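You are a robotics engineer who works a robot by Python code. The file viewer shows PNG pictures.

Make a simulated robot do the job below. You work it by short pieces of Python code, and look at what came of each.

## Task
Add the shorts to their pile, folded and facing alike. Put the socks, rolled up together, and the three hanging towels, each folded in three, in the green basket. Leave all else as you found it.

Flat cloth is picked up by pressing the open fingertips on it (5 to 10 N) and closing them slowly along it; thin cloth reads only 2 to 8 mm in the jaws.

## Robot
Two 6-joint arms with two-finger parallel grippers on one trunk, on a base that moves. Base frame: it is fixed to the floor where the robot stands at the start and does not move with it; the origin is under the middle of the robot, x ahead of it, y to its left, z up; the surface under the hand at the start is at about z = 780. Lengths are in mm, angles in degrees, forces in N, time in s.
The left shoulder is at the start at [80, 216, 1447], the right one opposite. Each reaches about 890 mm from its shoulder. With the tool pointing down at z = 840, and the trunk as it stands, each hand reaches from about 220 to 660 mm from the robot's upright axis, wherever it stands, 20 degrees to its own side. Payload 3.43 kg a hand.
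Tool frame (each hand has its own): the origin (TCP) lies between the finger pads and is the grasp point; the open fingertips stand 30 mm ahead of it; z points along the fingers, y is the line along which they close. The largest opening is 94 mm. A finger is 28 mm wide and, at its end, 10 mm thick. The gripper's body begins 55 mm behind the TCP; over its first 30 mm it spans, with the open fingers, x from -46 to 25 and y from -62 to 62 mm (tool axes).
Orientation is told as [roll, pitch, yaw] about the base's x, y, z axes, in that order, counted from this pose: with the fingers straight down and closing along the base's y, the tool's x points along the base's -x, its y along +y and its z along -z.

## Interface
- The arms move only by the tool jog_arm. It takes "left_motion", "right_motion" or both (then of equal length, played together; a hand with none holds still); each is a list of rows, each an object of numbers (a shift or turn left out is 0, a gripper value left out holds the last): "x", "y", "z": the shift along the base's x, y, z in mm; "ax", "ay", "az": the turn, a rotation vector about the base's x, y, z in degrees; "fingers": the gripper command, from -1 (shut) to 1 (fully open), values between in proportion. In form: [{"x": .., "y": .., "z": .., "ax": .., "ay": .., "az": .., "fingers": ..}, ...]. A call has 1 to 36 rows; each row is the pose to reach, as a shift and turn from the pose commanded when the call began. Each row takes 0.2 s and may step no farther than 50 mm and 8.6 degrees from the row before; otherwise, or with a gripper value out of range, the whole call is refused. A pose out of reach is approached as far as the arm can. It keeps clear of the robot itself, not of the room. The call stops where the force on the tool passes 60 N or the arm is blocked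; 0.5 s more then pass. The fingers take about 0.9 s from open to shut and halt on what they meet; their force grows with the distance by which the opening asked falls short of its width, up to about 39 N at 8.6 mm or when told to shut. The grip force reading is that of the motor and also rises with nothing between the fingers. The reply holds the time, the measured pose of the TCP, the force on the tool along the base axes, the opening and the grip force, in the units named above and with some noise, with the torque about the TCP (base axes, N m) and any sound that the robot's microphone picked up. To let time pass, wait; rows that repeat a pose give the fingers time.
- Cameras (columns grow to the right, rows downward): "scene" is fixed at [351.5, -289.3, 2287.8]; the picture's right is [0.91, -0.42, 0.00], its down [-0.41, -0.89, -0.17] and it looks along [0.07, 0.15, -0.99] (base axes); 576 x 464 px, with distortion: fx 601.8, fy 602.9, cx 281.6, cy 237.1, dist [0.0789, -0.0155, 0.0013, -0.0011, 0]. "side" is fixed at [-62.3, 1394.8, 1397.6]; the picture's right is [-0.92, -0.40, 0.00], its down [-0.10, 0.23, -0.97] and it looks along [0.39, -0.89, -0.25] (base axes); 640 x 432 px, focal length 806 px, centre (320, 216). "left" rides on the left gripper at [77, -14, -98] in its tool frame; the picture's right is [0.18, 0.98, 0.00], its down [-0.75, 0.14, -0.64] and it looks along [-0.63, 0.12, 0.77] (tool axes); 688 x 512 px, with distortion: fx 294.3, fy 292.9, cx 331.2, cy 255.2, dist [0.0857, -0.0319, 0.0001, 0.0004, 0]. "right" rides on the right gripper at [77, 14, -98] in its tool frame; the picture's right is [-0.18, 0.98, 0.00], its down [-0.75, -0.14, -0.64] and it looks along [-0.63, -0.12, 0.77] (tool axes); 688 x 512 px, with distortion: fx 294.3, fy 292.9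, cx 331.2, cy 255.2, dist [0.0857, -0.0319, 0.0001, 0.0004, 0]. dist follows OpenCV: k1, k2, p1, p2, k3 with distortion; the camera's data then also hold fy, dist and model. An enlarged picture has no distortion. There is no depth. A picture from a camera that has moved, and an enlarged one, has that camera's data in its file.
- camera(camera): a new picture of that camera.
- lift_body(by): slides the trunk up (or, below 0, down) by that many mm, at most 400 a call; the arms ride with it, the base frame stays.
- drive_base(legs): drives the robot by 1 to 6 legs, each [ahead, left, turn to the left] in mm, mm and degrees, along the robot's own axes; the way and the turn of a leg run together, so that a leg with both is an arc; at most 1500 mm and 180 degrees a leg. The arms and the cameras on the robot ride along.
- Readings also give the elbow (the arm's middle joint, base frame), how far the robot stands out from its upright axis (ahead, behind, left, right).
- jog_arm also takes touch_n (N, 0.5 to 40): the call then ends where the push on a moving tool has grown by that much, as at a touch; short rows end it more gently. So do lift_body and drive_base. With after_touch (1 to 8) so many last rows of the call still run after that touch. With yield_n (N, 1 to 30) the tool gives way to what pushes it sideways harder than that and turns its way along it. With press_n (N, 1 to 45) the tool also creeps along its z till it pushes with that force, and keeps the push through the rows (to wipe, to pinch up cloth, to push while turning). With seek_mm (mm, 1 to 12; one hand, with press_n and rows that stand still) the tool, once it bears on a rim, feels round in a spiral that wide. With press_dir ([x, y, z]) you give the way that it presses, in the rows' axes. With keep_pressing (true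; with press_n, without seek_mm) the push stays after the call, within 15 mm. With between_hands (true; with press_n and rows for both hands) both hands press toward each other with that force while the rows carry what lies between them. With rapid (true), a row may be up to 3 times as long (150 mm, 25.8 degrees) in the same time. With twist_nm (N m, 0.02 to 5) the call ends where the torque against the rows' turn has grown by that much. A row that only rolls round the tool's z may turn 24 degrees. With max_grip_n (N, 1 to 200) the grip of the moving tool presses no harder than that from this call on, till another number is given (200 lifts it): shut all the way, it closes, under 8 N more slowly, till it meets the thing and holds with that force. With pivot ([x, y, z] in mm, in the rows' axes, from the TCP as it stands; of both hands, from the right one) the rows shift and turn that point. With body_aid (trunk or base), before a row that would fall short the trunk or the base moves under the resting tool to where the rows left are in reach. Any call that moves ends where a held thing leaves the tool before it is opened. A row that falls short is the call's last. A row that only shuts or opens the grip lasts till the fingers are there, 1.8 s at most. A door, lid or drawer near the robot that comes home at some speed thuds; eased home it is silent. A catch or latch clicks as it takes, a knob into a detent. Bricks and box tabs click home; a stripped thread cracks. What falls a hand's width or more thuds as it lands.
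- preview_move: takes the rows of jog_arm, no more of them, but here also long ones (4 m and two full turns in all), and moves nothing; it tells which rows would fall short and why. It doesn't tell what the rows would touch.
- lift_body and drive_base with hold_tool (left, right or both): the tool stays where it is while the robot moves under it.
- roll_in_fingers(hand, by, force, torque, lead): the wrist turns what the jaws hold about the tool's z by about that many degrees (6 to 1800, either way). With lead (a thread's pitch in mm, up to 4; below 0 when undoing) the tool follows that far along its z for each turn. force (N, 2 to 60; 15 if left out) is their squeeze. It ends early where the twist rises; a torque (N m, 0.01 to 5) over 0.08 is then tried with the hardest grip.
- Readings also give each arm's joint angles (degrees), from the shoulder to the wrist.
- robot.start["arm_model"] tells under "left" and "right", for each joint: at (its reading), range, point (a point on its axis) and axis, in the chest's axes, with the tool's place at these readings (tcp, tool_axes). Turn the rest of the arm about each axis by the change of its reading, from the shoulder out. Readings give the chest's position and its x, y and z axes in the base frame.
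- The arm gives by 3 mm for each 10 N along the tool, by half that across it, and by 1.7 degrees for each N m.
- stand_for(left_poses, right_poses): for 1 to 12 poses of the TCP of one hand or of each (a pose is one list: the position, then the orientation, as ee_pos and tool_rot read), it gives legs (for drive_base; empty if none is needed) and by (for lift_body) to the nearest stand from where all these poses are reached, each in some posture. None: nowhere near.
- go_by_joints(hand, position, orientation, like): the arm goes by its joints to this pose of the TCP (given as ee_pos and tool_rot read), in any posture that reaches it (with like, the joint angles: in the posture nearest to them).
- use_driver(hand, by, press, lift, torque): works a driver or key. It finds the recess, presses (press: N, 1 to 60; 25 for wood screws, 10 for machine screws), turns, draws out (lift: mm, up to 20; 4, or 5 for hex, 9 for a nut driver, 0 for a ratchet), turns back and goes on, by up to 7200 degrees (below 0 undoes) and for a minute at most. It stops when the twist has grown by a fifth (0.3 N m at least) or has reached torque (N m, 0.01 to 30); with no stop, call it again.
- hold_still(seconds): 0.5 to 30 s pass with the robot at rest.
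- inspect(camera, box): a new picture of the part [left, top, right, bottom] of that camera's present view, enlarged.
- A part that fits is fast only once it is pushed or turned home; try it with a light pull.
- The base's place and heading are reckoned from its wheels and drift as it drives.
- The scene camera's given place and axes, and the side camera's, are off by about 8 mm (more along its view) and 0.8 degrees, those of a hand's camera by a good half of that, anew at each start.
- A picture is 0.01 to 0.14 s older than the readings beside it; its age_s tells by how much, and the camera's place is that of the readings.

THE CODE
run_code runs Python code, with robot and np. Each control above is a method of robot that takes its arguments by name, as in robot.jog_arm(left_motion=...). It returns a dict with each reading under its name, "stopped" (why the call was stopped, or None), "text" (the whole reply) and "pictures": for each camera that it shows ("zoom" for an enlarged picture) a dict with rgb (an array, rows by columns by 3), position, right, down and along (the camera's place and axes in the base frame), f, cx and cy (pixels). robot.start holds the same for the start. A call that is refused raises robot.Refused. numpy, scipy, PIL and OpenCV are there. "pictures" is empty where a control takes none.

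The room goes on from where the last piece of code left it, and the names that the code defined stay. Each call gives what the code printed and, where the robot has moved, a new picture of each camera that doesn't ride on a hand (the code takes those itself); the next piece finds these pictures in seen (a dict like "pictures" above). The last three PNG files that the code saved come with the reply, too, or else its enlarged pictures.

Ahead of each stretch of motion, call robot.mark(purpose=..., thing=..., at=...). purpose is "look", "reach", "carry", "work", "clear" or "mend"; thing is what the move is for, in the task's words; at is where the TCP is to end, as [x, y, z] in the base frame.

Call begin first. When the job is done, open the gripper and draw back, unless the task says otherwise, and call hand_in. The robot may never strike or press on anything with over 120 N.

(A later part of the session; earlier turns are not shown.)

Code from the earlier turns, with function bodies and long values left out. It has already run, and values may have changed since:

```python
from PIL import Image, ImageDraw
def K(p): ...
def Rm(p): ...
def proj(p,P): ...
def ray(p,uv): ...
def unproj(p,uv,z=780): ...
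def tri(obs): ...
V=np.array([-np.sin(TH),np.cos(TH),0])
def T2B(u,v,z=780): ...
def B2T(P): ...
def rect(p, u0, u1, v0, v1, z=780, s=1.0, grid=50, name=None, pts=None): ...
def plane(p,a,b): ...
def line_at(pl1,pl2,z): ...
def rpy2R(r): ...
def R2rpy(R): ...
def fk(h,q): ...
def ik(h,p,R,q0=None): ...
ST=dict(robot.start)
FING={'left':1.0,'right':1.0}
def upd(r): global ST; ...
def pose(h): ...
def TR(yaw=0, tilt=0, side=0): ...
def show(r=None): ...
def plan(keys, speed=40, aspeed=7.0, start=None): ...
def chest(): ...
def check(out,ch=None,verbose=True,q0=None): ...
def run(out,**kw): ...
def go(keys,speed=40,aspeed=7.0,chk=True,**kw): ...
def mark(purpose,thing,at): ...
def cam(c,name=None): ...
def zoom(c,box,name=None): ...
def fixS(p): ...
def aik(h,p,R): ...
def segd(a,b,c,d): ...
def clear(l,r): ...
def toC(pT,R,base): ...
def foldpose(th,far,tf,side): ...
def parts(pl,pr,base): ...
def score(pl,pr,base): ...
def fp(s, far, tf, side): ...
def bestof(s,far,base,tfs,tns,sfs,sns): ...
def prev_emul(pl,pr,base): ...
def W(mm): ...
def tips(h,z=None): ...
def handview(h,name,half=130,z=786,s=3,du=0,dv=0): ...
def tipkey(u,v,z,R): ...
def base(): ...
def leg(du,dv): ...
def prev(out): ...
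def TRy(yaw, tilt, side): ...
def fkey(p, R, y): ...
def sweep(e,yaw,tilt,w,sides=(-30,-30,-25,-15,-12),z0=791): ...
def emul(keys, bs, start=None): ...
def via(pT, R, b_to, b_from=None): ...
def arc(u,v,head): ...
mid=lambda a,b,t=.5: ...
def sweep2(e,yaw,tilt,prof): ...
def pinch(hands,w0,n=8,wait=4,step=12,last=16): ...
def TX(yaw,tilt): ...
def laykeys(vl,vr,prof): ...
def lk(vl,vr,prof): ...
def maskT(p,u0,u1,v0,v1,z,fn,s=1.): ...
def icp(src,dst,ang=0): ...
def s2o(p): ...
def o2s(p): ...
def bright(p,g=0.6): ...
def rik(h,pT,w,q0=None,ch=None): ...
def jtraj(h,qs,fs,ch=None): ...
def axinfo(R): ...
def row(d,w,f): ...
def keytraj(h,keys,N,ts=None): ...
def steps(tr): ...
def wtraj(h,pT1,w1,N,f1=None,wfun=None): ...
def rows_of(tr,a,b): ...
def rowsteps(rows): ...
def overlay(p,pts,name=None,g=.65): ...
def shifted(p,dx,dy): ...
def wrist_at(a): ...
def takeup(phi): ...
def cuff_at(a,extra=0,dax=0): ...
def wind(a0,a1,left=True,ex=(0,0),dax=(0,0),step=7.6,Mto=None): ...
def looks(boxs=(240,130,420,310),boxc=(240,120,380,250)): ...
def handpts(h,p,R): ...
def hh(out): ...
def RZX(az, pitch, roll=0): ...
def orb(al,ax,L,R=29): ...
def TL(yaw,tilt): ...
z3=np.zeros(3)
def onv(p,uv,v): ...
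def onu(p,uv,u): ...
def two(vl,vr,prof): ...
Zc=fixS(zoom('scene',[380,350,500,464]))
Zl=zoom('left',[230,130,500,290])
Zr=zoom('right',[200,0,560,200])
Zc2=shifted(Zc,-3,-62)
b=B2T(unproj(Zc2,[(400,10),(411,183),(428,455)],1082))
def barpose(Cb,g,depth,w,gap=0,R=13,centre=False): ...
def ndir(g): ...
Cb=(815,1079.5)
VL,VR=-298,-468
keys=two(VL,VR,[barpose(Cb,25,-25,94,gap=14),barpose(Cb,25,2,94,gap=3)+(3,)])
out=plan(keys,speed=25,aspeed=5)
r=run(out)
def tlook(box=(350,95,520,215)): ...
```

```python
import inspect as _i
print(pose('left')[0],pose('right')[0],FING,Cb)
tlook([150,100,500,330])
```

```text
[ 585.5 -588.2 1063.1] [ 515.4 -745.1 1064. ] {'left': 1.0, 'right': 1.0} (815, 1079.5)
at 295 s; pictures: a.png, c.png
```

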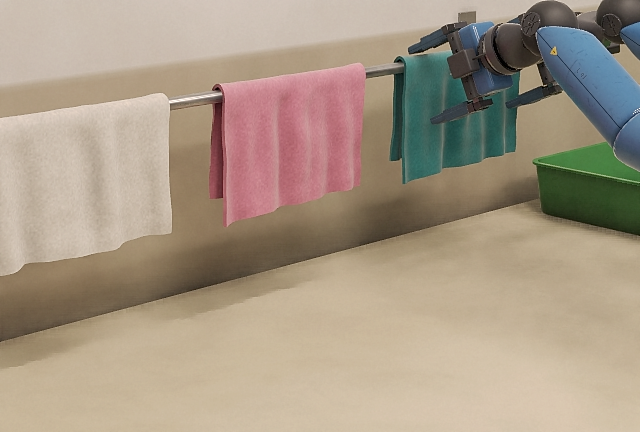

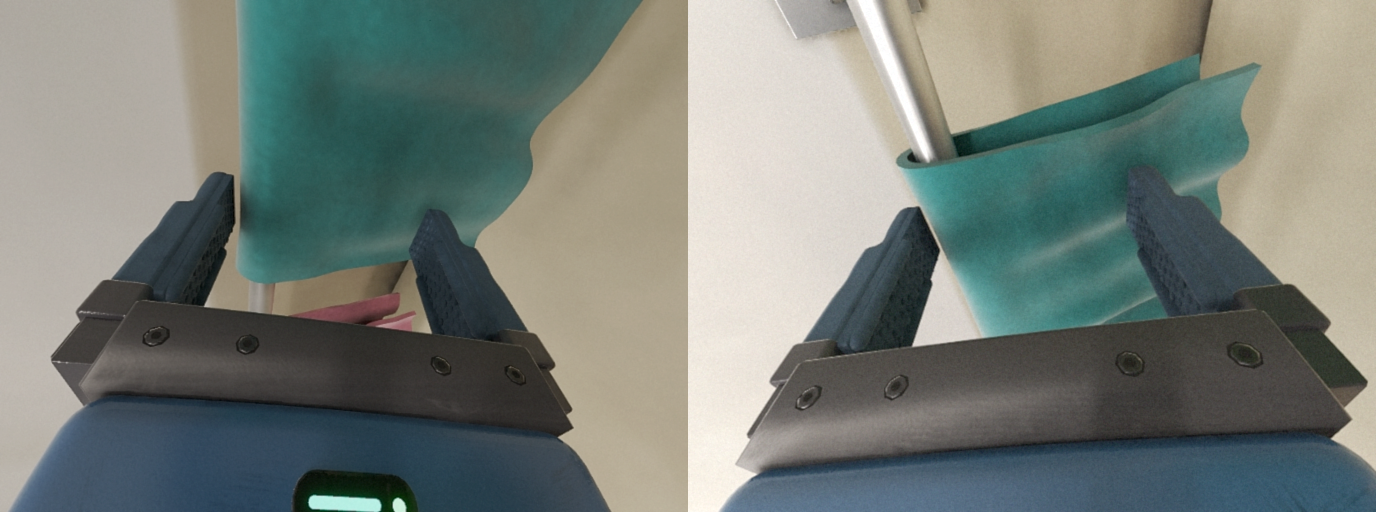

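```python
n_,e_=ndir(25)
p0={h:B2T(pose(h)[0]) for h in('left','right')}
mark('work','teal towel',tuple(p0['left']+np.array([54,0,-27])))
ss=[0,0,0,0,3,9,17,26,35,44,52,57,59]
rows=[row(e_*s,z3,1.0) for s in ss]
r=upd(robot.jog_arm(left_motion=rows,right_motion=rows,press_n=5,press_dir=[float(x) for x in -n_]))
print(r['text'])
for h in p0:
    d=pose(h)[0]-T2B(*p0[h]);print(h,d@e_,d@n_)
tlook()
```

```text
time_s: 298.6
left_ee_pos: [631.6, -609.6, 1036.9]
left_tool_rot: [-65.2, 0.3, 65.7]
left_contact_force: [-1.2, -1.6, 4.8]
left_ft_torque: [0.02, -0.01, 0.37]
left_width: 93.9
left_finger_force: 0.1
left_joint angles: [-14.8, 39.4, 0.0, 69.6, -18.5, -46.1, 109.6]
left_elbow: [220.0, -336.0, 1053.9]
right_ee_pos: [561.3, -764.9, 1035.0]
right_tool_rot: [-65.2, -0.1, 65.6]
right_contact_force: [1.3, -4.8, 3.3]
right_ft_torque: [0.3, 0.37, 0.47]
right_width: 93.9
right_finger_force: 0.4
right_joint angles: [-11.7, 37.9, 0.0, 71.9, -15.0, -46.2, -74.3]
right_elbow: [88.0, -621.0, 1048.0]
left joints allow a turn about the tool's z of: [280.0, -60.0]
right joints allow a turn about the tool's z of: [240.0, -90.0]
trunk travel left (down, up): [-642.0, 198.0]
robot x, y, heading: [-139.3, -337.6, -23.8]
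stands out: [870.0, 390.0, 370.0, 370.0]
chest position: [-142.6, -336.5, 1310.8]
chest axes: [[0.912, -0.4102, 0.0005], [0.4102, 0.912, 0.0001], [-0.0005, 0.0001, 1.0]]
left 57.13306192494772 -2.266917167370191
right 57.55445681218289 -5.159875677440248
at 299 s; pictures: scene, side, a.png, c.png
```

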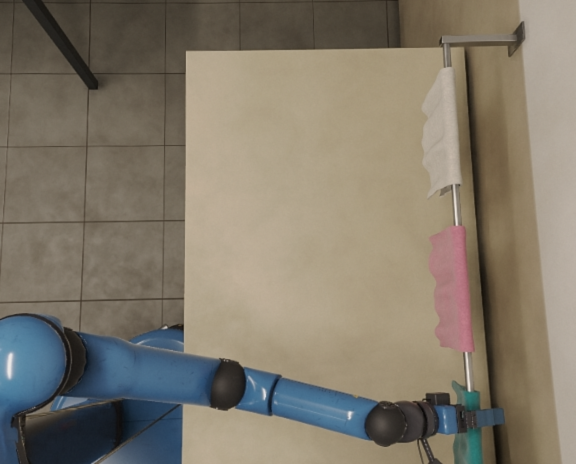

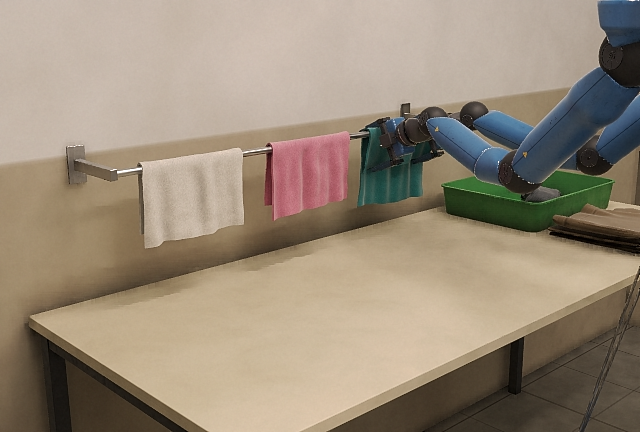

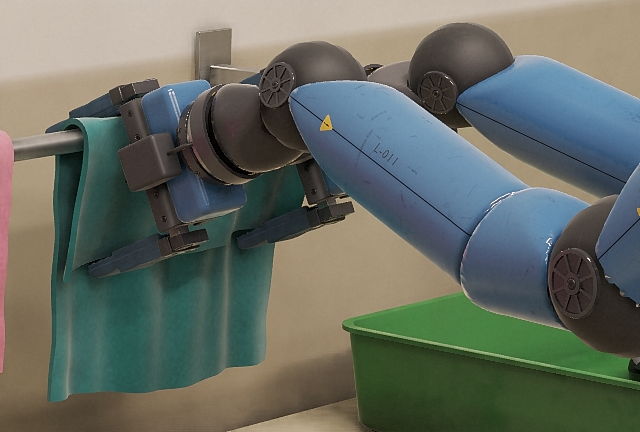

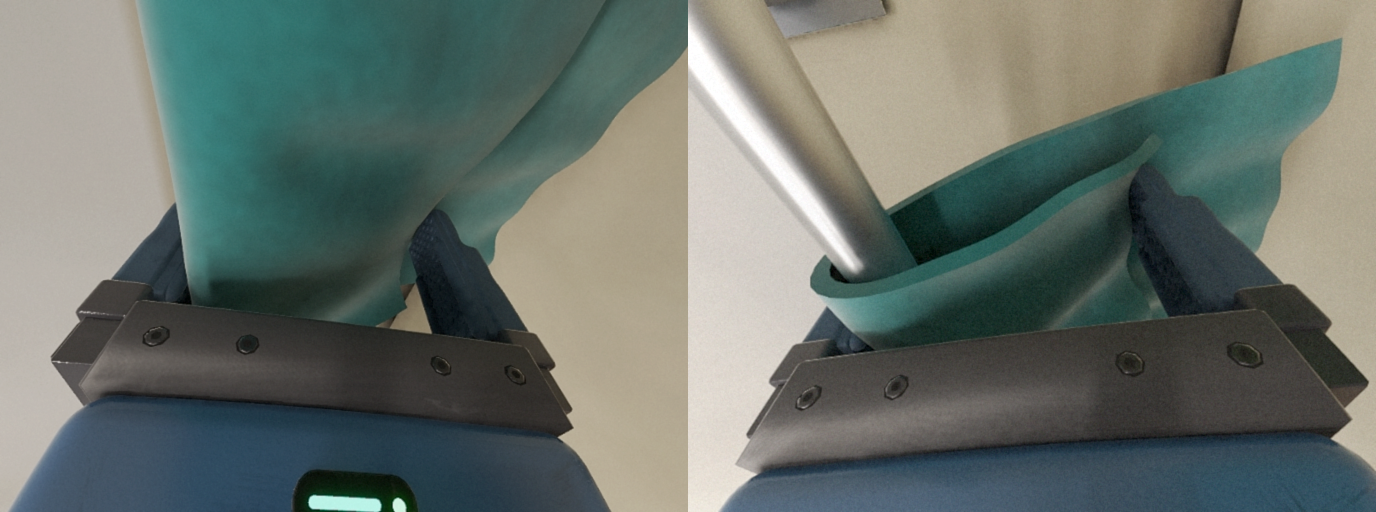

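```python
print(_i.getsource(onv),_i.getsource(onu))
p=zoom('side',[350,95,520,215])
for uv in((65,280),(50,400),(75,120),(20,146),(265,362)):
    print(uv,onv(p,uv,-225),onu(p,uv,822))
pr=cam('right')
for uv in((1158-688,138),(1341-688,40),(815-688,290),(860-688,255)):
    print(uv,onv(pr,uv,-502))
```

```text
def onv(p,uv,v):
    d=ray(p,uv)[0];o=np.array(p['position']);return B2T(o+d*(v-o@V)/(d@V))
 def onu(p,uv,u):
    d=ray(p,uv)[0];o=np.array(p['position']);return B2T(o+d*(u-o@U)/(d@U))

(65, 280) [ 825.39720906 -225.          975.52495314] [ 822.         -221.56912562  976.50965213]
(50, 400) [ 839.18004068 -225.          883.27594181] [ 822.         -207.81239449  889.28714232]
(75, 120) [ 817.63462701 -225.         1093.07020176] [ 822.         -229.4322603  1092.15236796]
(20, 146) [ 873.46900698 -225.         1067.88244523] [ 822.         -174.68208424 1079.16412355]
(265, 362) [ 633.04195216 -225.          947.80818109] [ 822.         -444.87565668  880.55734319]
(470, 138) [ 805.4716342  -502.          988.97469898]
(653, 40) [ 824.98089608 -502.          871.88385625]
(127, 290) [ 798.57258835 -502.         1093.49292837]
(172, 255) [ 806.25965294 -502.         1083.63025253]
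at 300 s; pictures: 399_zoom.png
```

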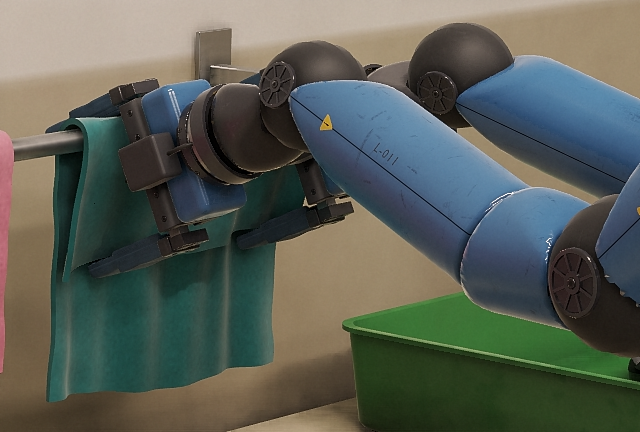

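```python
prof=[barpose(Cb,25,58,94,gap=5)+(1.5,),barpose(Cb,22,20,94,gap=7)+(2,),barpose(Cb,15,-12,68,gap=7)+(2,),barpose(Cb,10,-15,40,centre=True)+(2.5,),barpose(Cb,10,13,40,centre=True)+(4,)]
print(np.round(prof,1))
out=plan(two(VL,VR,prof),speed=25)
check(out);print(len(out['left'][0]))
mark('reach','teal towel',(prof[-1][0],VL,prof[-1][1]))
r=run(out);show(r);tlook()
```

```text
[[ 8.2810e+02  1.0414e+03  6.5000e+01  1.0000e+00  1.5000e+00]
 [ 7.9560e+02  1.0582e+03  6.8000e+01  1.0000e+00  2.0000e+00]
 [ 7.7080e+02  1.0768e+03  7.5000e+01  4.0000e-01  2.0000e+00]
 [ 7.7070e+02  1.0873e+03  8.0000e+01 -1.0000e-01  2.5000e+00]
 [ 7.9830e+02  1.0825e+03  8.0000e+01 -1.0000e-01  4.0000e+00]]
left rows 12 ik err max 0.0 at 9 qmin [-17.  28.   0.  69. -27. -49. 109.] qmax [-15.  40.   0.  89. -19. -37. 115.] elbow zmin 1010
right rows 12 ik err max 0.0 at 9 qmin [-13.  27.   0.  72. -21. -49. -75.] qmax [-11.  38.   0.  92. -14. -37. -71.] elbow zmin 1004
arm-arm min 170 at 12
13
t=303.3 stopped=None
 left T[ 798.6 -297.8 1080.2] rpyT[-79.8  -0.3  89.9] F_T[-0.9  0.5  0.7] w=39.9 gf=0.0 q=[-16  32   0  82 -27 -37 115]
 right T[ 797.8 -469.  1080.2] rpyT[-79.8   0.3  90.1] F_T[ 1.3 -2.6 -0.6] w=39.5 gf=0.1 q=[-12  30   0  84 -21 -37 -71]
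 base T[  12. -365.] head 0.5 chest z 1311
at 303 s; pictures: scene, side, a.png, c.png
```

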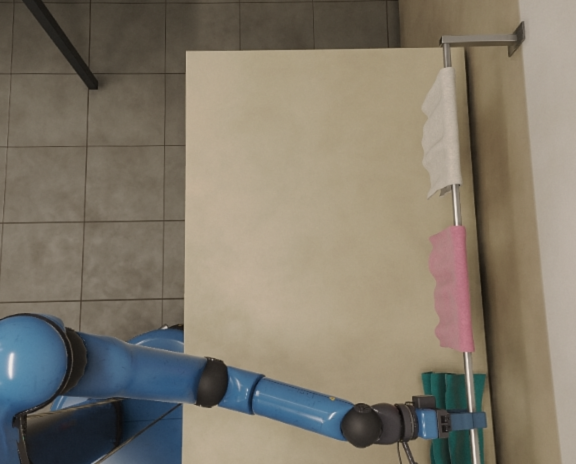

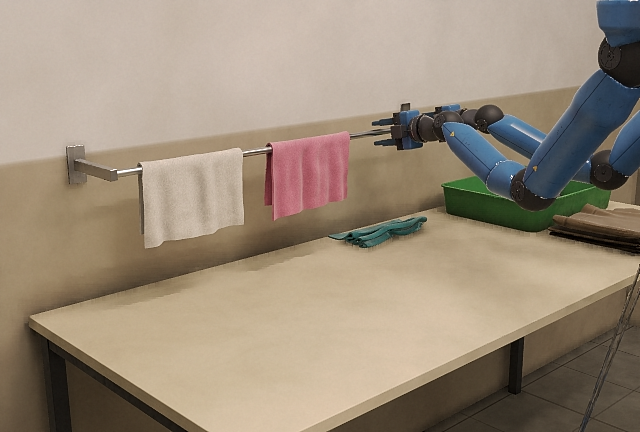

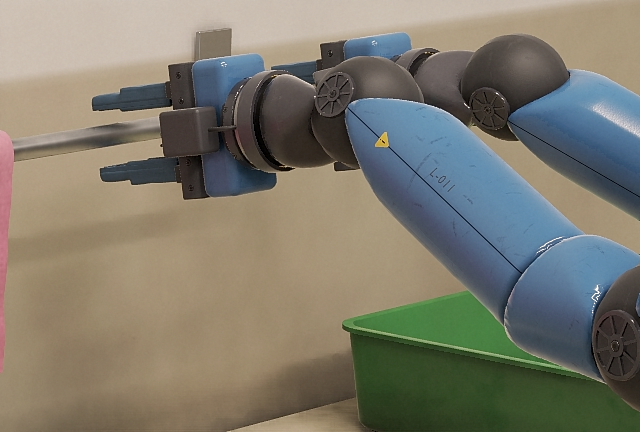

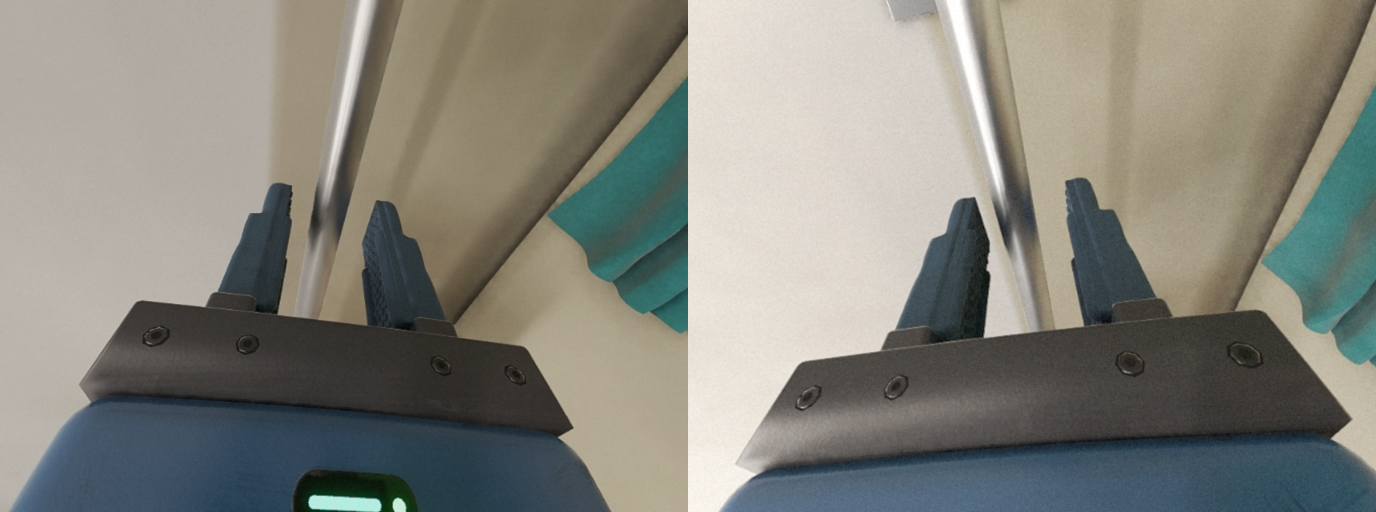

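```python
Image.fromarray(bright(zoom('side',[320,195,440,275]),.85)).save('a.png')
Image.fromarray(bright(zoom('scene',[395,355,515,464]),.8)).save('b.png')
l=cam('left');r_=cam('right')
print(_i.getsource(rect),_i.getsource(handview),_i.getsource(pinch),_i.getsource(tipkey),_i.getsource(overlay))
for p in (l,r_):print(B2T(p['position']),B2T(p['along']),B2T(p['right']),B2T(p['down']))
```

```text
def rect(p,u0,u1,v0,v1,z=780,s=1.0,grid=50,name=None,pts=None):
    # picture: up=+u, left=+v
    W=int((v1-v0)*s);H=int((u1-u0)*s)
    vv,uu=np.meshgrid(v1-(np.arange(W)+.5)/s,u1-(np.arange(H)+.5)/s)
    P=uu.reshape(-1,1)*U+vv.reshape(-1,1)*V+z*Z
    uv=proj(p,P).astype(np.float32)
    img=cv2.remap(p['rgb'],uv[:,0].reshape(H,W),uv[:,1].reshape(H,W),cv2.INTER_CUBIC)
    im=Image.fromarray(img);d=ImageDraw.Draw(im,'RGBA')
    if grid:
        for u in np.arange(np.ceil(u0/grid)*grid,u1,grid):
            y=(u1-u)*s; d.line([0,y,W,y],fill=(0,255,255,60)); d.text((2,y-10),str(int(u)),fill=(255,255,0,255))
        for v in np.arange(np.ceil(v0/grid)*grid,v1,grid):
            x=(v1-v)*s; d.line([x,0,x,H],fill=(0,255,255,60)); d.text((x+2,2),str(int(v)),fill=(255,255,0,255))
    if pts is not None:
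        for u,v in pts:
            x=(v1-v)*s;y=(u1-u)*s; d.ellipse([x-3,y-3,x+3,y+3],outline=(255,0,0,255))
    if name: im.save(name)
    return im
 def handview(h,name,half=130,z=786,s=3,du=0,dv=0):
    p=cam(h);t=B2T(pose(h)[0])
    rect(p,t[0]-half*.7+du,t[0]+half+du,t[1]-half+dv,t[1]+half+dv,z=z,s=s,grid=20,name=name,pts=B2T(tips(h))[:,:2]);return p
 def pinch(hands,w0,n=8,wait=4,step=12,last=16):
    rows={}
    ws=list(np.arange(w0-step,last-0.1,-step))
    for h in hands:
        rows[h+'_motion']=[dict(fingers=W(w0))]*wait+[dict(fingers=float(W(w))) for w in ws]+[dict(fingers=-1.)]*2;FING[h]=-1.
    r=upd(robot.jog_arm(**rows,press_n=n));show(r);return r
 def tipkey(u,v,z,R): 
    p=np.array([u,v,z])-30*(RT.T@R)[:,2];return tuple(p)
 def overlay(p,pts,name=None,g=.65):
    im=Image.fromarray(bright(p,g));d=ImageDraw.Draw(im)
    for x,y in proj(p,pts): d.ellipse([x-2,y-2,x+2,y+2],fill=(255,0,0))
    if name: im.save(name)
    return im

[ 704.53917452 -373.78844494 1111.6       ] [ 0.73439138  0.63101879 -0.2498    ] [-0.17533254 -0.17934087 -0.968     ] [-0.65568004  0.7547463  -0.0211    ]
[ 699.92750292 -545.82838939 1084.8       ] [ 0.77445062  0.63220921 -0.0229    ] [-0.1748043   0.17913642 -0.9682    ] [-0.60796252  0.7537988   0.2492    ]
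at 303 s; pictures: a.png, b.png
```

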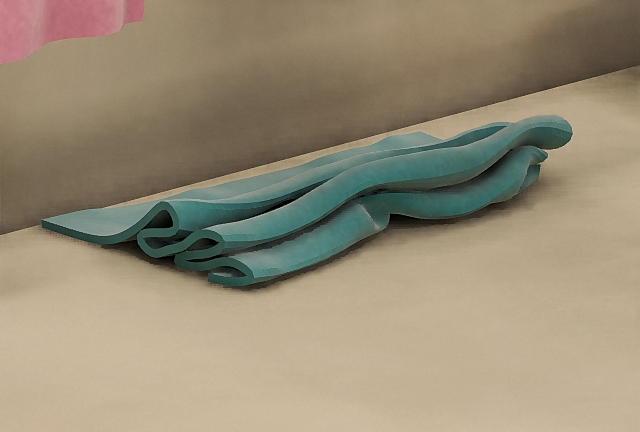

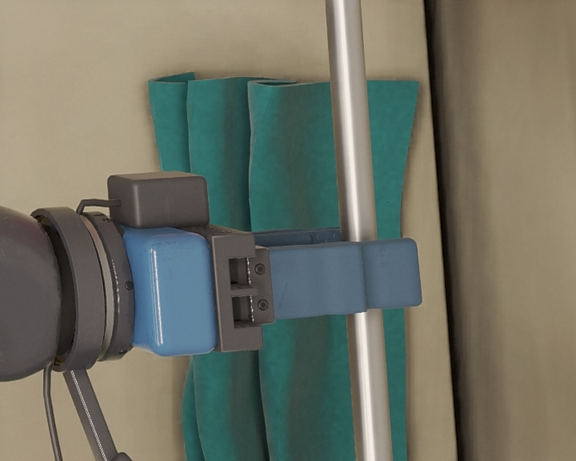

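```python
ps=zoom('side',[325,215,385,255]);Image.fromarray(bright(ps,.7)).resize((1280,864),Image.LANCZOS).save('a.png')
sc=fixS(cam('scene'));rect(sc,720,950,-520,-190,z=795,s=3,grid=20,name='b.png')
print(ps['rgb'].shape)
```

```text
(432, 640, 3)
at 303 s; pictures: a.png, b.png
```

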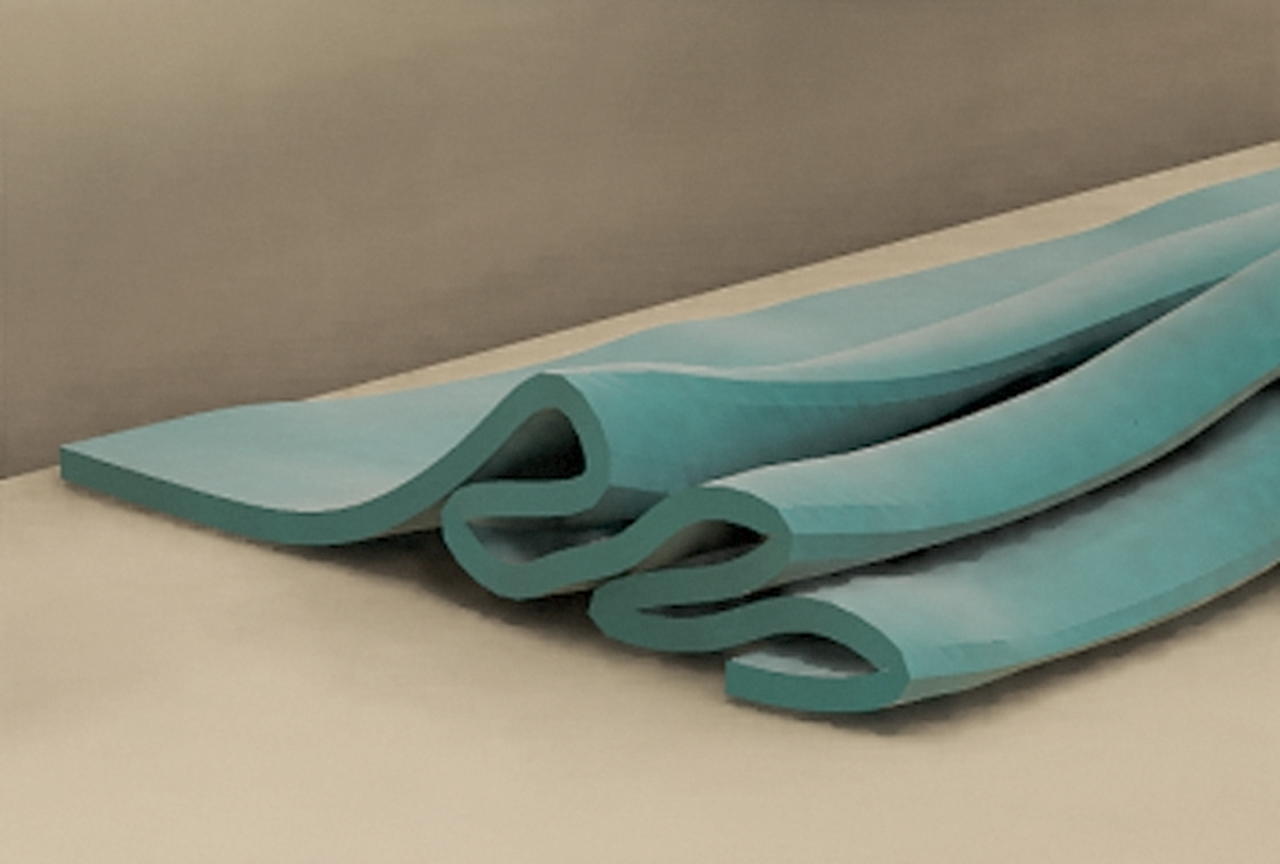

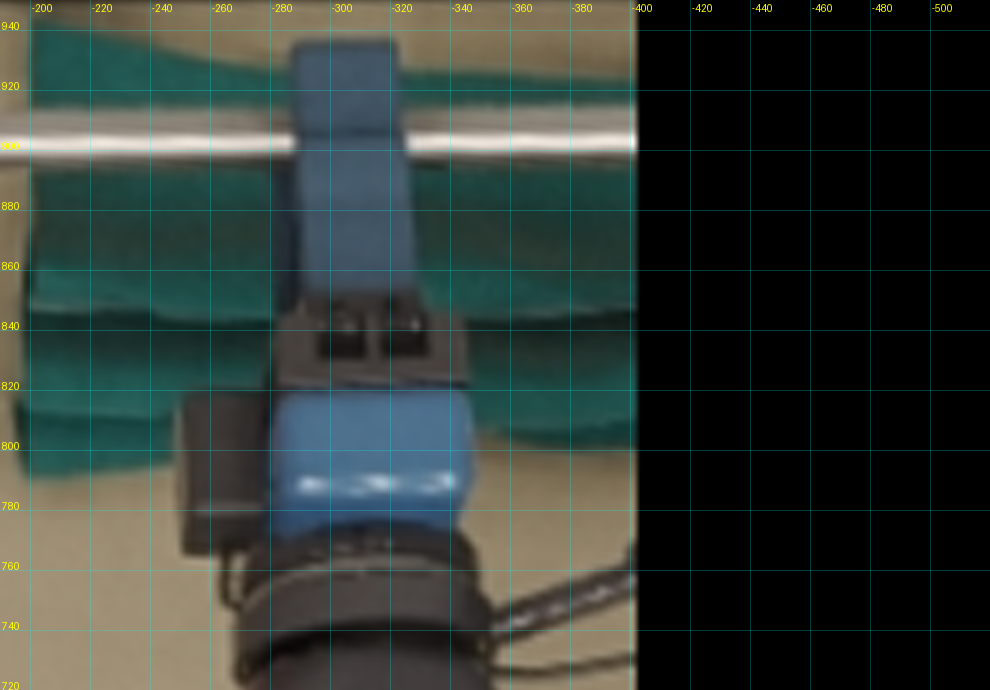

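```python
tr=np.array([(62,462),(200,505),(300,528),(370,518),(440,478),(500,422),(548,390),(580,405),(598,450),(592,485),(560,497),(480,498),(455,520),(465,555),(510,583),(570,572),(630,550),(690,507),(740,503),(775,525),(775,552),(735,578),(660,590),(615,600),(615,620),(670,636),(730,632),(790,614),(845,622),(888,660),(885,688),(820,697),(728,678)])/2
for vv in(-200,-215):
    P=np.array([onv(ps,q,vv) for q in tr]);s=np.r_[0,np.cumsum(np.linalg.norm(np.diff(P,axis=0),axis=1))]
    print(vv);print(np.round(np.c_[P[:,[0,2]],s,s[-1]-s]).astype(int).tolist())
```

```text
-200
[[937, 783, 0, 325], [911, 783, 26, 299], [893, 784, 45, 280], [880, 788, 58, 266], [867, 796, 73, 251], [856, 806, 88, 237], [848, 812, 98, 227], [842, 811, 104, 221], [839, 806, 110, 215], [840, 801, 115, 210], [846, 799, 121, 204], [860, 795, 136, 189], [864, 791, 142, 183], [863, 787, 146, 178], [854, 785, 155, 170], [844, 789, 166, 159], [833, 794, 178, 147], [823, 802, 191, 134], [814, 805, 200, 125], [808, 803, 206, 118], [808, 800, 210, 115], [815, 795, 218, 106], [828, 790, 232, 92], [836, 787, 241, 84], [836, 785, 243, 81], [826, 785, 253, 72], [815, 788, 264, 61], [805, 792, 275, 49], [795, 793, 285, 40], [788, 790, 293, 32], [788, 786, 297, 28], [799, 783, 308, 16], [816, 782, 325, 0]]
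-215
[[954, 777, 0, 328], [927, 777, 26, 302], [909, 778, 45, 283], [896, 782, 59, 269], [883, 790, 74, 254], [872, 800, 89, 239], [863, 806, 99, 229], [857, 805, 105, 223], [854, 800, 111, 217], [855, 795, 116, 212], [861, 792, 122, 206], [875, 789, 137, 191], [880, 785, 143, 185], [878, 781, 148, 180], [870, 779, 156, 172], [859, 783, 168, 160], [848, 788, 180, 148], [838, 796, 193, 135], [829, 798, 202, 126], [823, 797, 208, 119], [823, 793, 212, 116], [830, 789, 220, 107], [843, 784, 234, 93], [851, 781, 243, 85], [851, 778, 246, 82], [841, 778, 256, 72], [830, 781, 267, 61], [820, 786, 278, 50], [810, 787, 288, 40], [803, 784, 296, 32], [803, 780, 300, 28], [814, 776, 312, 16], [831, 775, 328, 0]]
at 303 s; pictures: none, as the robot has not moved
```

```python
VL,VR=-278,-448
keys=two(VL,VR,[(745,1085,78,W(40)),(715,1000,62,W(40)),(735,890,48,W(40))])
keys['left'][0]=((745,-295,1085),)+keys['left'][0][1:];keys['right'][0]=((745,-465,1085),)+keys['right'][0][1:]
out=plan(keys,speed=40);check(out)
check(plan(two(VL,VR,[(745,1085,78),(715,1000,62),(735,890,48),(805,812,48)])))
mark('mend','teal towel',(735,VL,890))
r=run(out);show(r)
l,r_=tlook([300,140,470,260])
rect(l,740,950,-520,-190,z=798,s=3,grid=20,name='b.png')
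```

```text
left rows 7 ik err max 0.0 at 4 qmin [-18.  21.   0.  75. -27. -57. 107.] qmax [-15.  32.   0.  99. -13. -37. 115.] elbow zmin 986
right rows 7 ik err max 0.0 at 1 qmin [-17.  21.   0.  75. -21. -57. -74.] qmax [-12.  30.   0.  99. -14. -37. -71.] elbow zmin 986
arm-arm min 170 at 2
left rows 10 ik err max 0.0 at 4 qmin [-16.  21.   0.  20. -27. -57. 107.] qmax [-13.  48.   0.  99. -13. -24. 121.] elbow zmin 986
right rows 10 ik err max 0.0 at 4 qmin [-17.  21.   0.  20. -25. -57. -72.] qmax [-12.  49.   0.  99. -14. -23. -57.] elbow zmin 986
arm-arm min 170 at 2
t=305.7 stopped=None
 left T[ 735.4 -277.9  889. ] rpyT[-48.3  -0.2  90.2] F_T[-2.  -0.9  1.1] w=39.9 gf=0.1 q=[-15  26   0  75 -14 -55 108]
 right T[ 736.  -447.5  888.6] rpyT[-48.1  -0.1  90. ] F_T[ 1.9 -3.1 -0.9] w=39.5 gf=0.1 q=[-15  26   0  75 -14 -55 -72]
 base T[  12.1 -365. ] head 0.5 chest z 1311
at 306 s; pictures: scene, side, a.png, c.png, b.png
```

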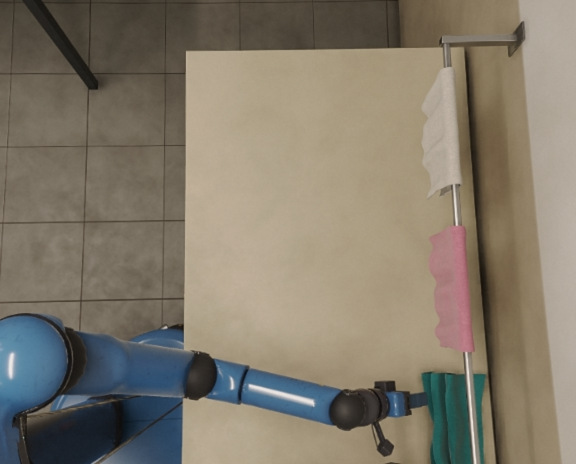

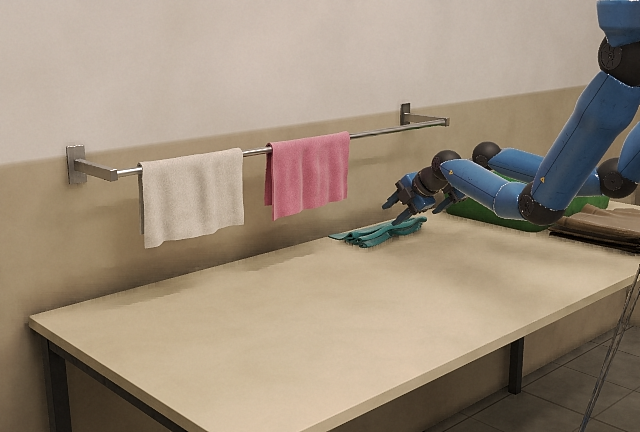

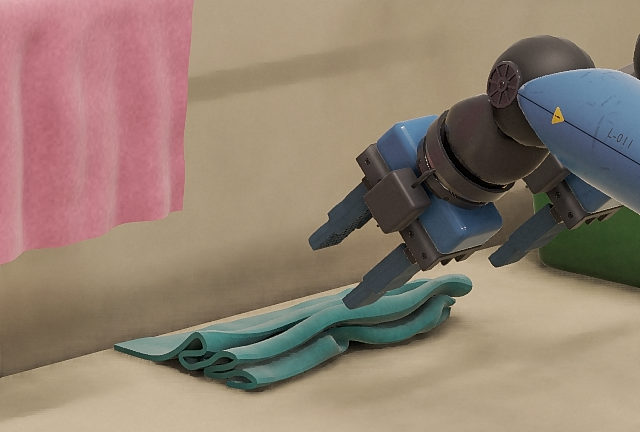

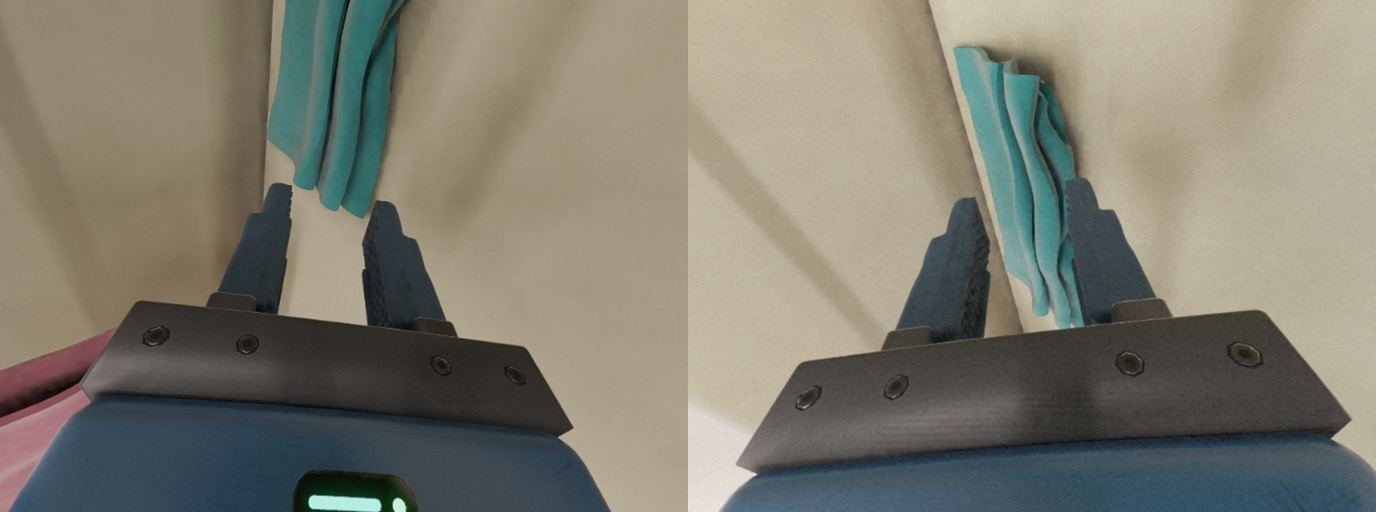

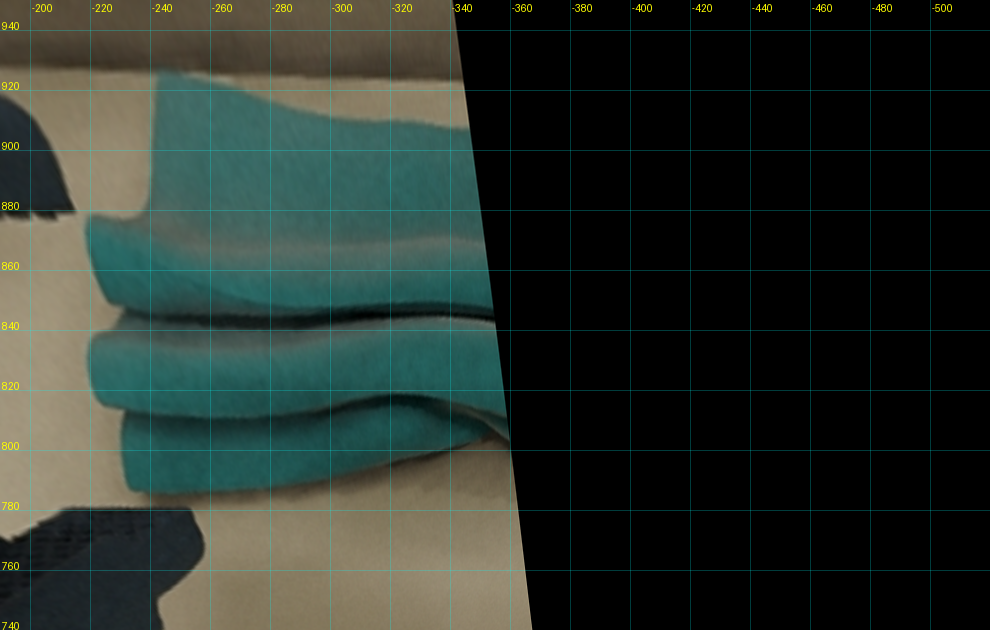

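```python
zr=zoom('right',[230,30,450,194]);Image.fromarray(bright(zr,.8)).resize((1376,1024),Image.LANCZOS).save('a.png')
rect(r_,740,950,-520,-190,z=805,s=3,grid=20,name='b.png')
zs=zoom('side',[350,205,435,262]);Image.fromarray(bright(zs,.7)).resize((1280,864),Image.LANCZOS).save('c.png')
```

```text
at 306 s; pictures: a.png, b.png, c.png
```

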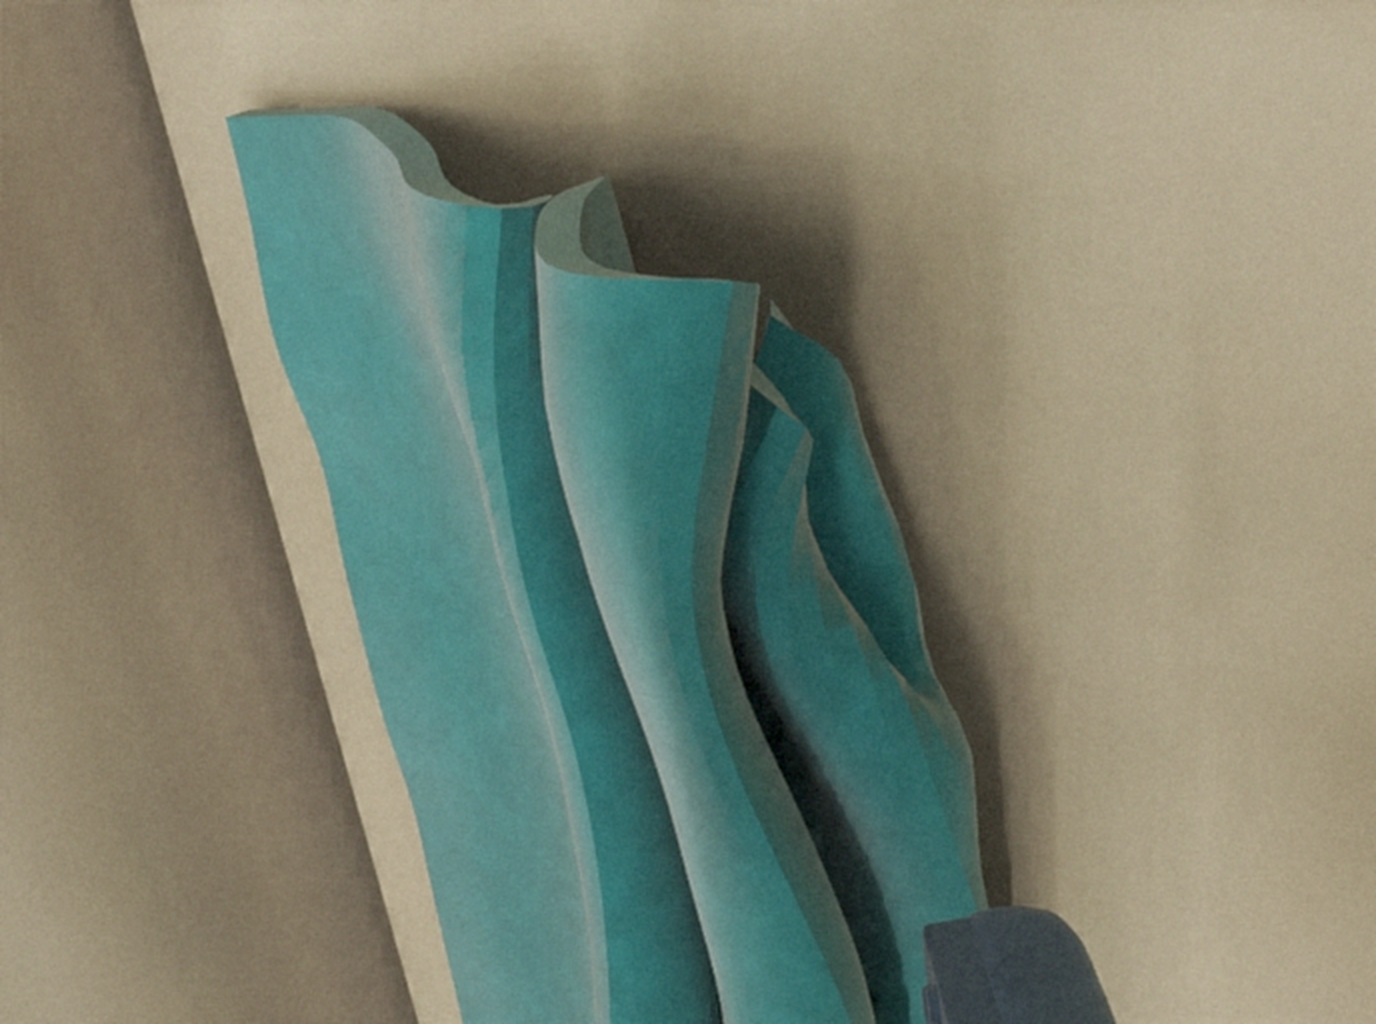

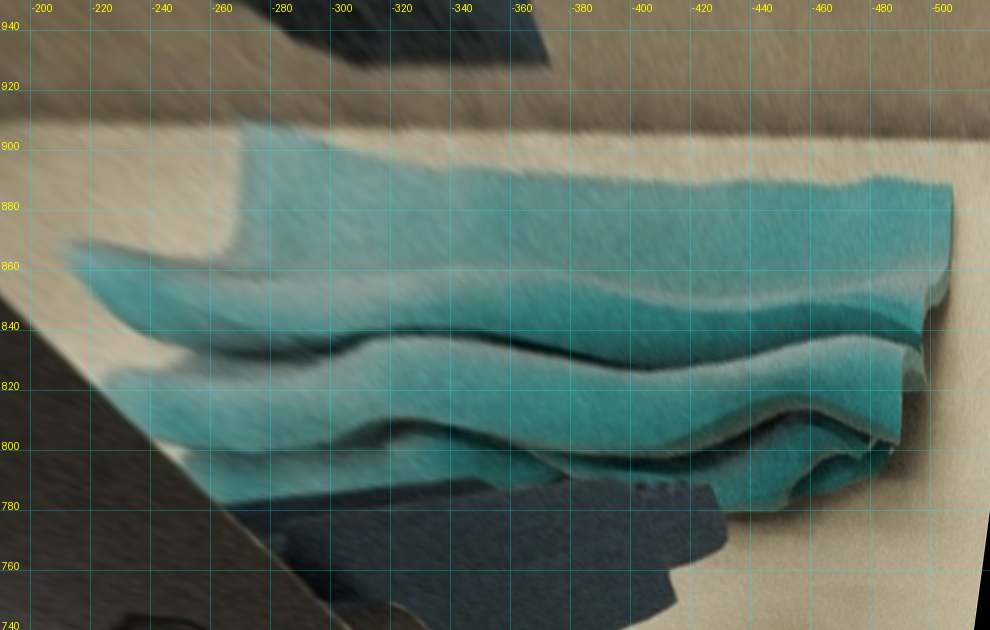

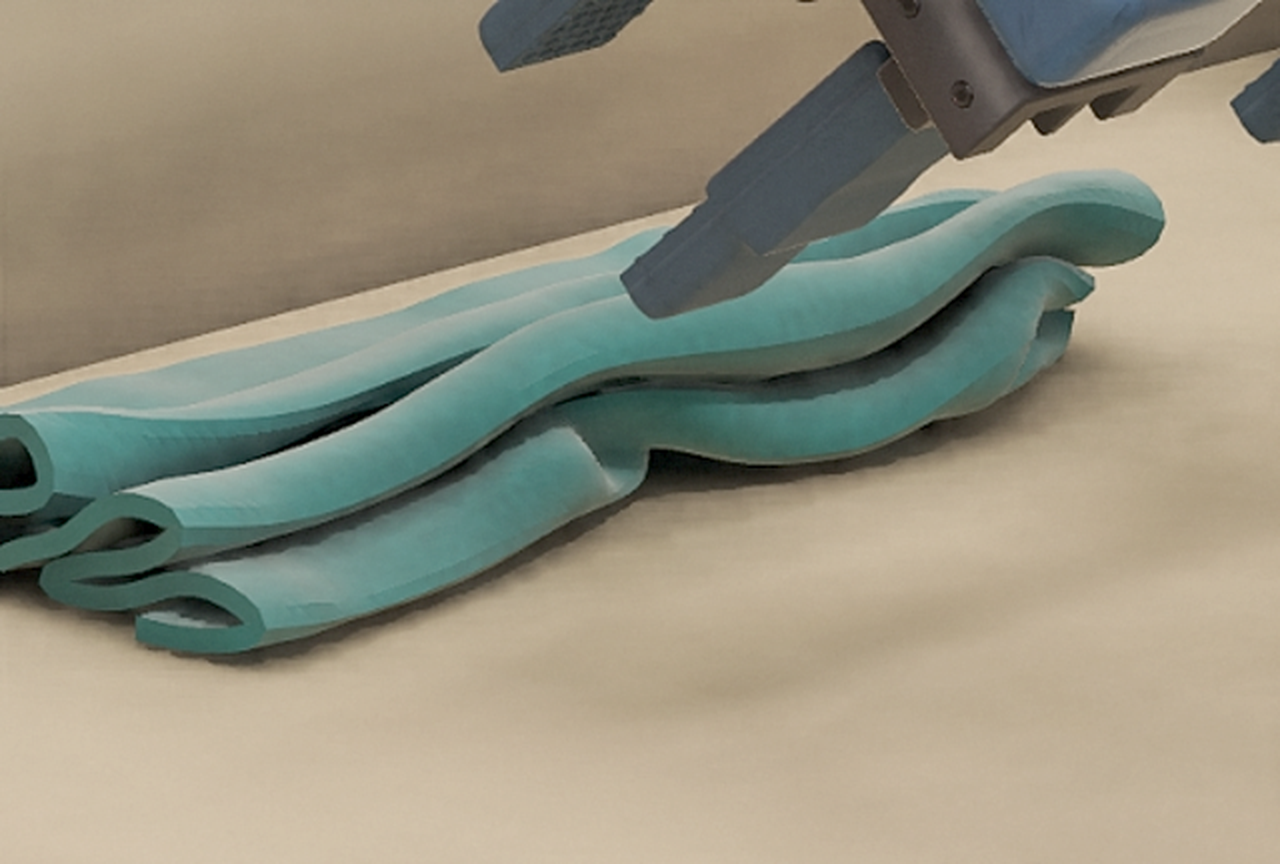

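```python
cr=np.array([(735,282),(712,400),(695,520),(695,640),(725,760),(780,870),(830,960),(858,1020)])/2.
cs=np.array([(182,528),(280,525),(380,490),(480,435),(570,382),(660,360),(780,345),(880,305),(960,250),(1040,212),(1110,205),(1160,218)])/2.
print(zr['rgb'].shape,B2T(zr['position']))
t=np.linspace(0,1,400);csd=np.c_[np.interp(t,np.linspace(0,1,len(cs)),cs[:,0]),np.interp(t,np.linspace(0,1,len(cs)),cs[:,1])]
for q in cr:
    d=ray(zr,q)[0];o=np.array(zr['position']);best=[]
    zz=np.linspace(785,845,121);P=o+np.outer((zz-o[2])/d[2],d)
    uv=proj(zs,P+28*V);dist=np.linalg.norm(uv[:,None]-csd[None],axis=2).min(1);i=dist.argmin()
    print(q,np.round(B2T(P[i]),1),round(dist[i],1))
print(onv(zs,(91,264),-200))
```

```text
(510, 688, 3) [ 654.55473395 -524.07242845  944.2       ]
[367.5 141. ] [ 801.9 -490.3  807.5] 15.9
[356. 200.] [ 800.2 -482.   814. ] 0.1
[347.5 260. ] [ 801.2 -472.3  817.5] 0.3
[347.5 320. ] [ 801.7 -461.3  819.5] 0.4
[362.5 380. ] [ 797.8 -450.3  821.5] 0.5
[390. 435.] [ 787.4 -442.2  825.5] 0.3
[415. 480.] [ 778.6 -435.8  828.5] 0.1
[429. 510.] [ 773.6 -431.5  830.5] 0.4
[ 804.82228284 -200.          802.30638366]
at 306 s; pictures: none, as the robot has not moved
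```

```python
def low(u,z,v,g,w):
    # key with the inner tip edge of the lower finger at (u,z)
    a=np.radians(g);e=np.array([np.cos(a),-np.sin(a)]);n=np.array([np.sin(a),np.cos(a)])
    p=np.array([u,z])+w/2*n-30*e
    return ((p[0],v,p[1]),TR(90,90-g),W(w))
def lowtip(h):
    p,R=pose(h);w=ST[h+'_width']/2;c=[B2T(p+R@np.array([0,s*w,30])) for s in(1,-1)];return np.round(min(c,key=lambda x:x[2]),1)
VL,VR=-272,-452
keys={'left':[low(788,808,VL,33,32)],'right':[low(778,816,VR,33,32)]}
out=plan(keys,speed=25);check(out)
check(plan({'left':[low(824,795,VL,33,10)],'right':[low(820,800,VR,33,10)]}))
mark('mend','teal towel',keys['left'][0][0])
r=run(out);show(r);print(lowtip('left'),lowtip('right'))
def clook(box=(320,190,425,260),bl=(230,90,470,270),br=(230,60,470,240)):
    Image.fromarray(bright(zoom('side',list(box)),.7)).resize((1280,864),Image.LANCZOS).save('a.png')
    l=zoom('left',list(bl));r_=zoom('right',list(br));Image.fromarray(np.hstack([bright(l,.8)[:500],bright(r_,.8)[:500]])).save('c.png');return l,r_
zl,zr2=clook()
```

```text
left rows 3 ik err max 0.0 at 0 qmin [-15.  26.   0.  55. -23. -55. 108.] qmax [-14.  30.   0.  75. -14. -31. 117.] elbow zmin 1001
right rows 3 ik err max 0.0 at 1 qmin [-15.  26.   0.  60. -22. -55. -72.] qmax [-14.  28.   0.  75. -14. -34. -63.] elbow zmin 1002
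arm-arm min 169 at 0
left rows 3 ik err max 0.0 at 2 qmin [-15.  26.   0.  32. -34. -55. 108.] qmax [-13.  40.   0.  75. -14. -19. 130.] elbow zmin 1001
right rows 3 ik err max 0.0 at 2 qmin [-15.  26.   0.  37. -32. -55. -72.] qmax [-13.  38.   0.  75. -14. -22. -53.] elbow zmin 1002
arm-arm min 169 at 0
t=307.4 stopped=None
 left T[ 771.2 -272.1  838.3] rpyT[-56.8   0.3  89.8] F_T[-0.4 -0.2  0.6] w=31.9 gf=0.2 q=[-14  30   0  56 -22 -31 116]
 right T[ 760.6 -452.2  846.8] rpyT[-57.    0.1  89.9] F_T[ 2.5 -2.5 -0.2] w=31.5 gf=0.1 q=[-14  27   0  61 -22 -34 -63]
 base T[  12. -365.] head 0.5 chest z 1311
[ 787.6 -272.4  808.5] [ 777.1 -452.3  817.3]
at 307 s; pictures: scene, side, a.png, c.png
```

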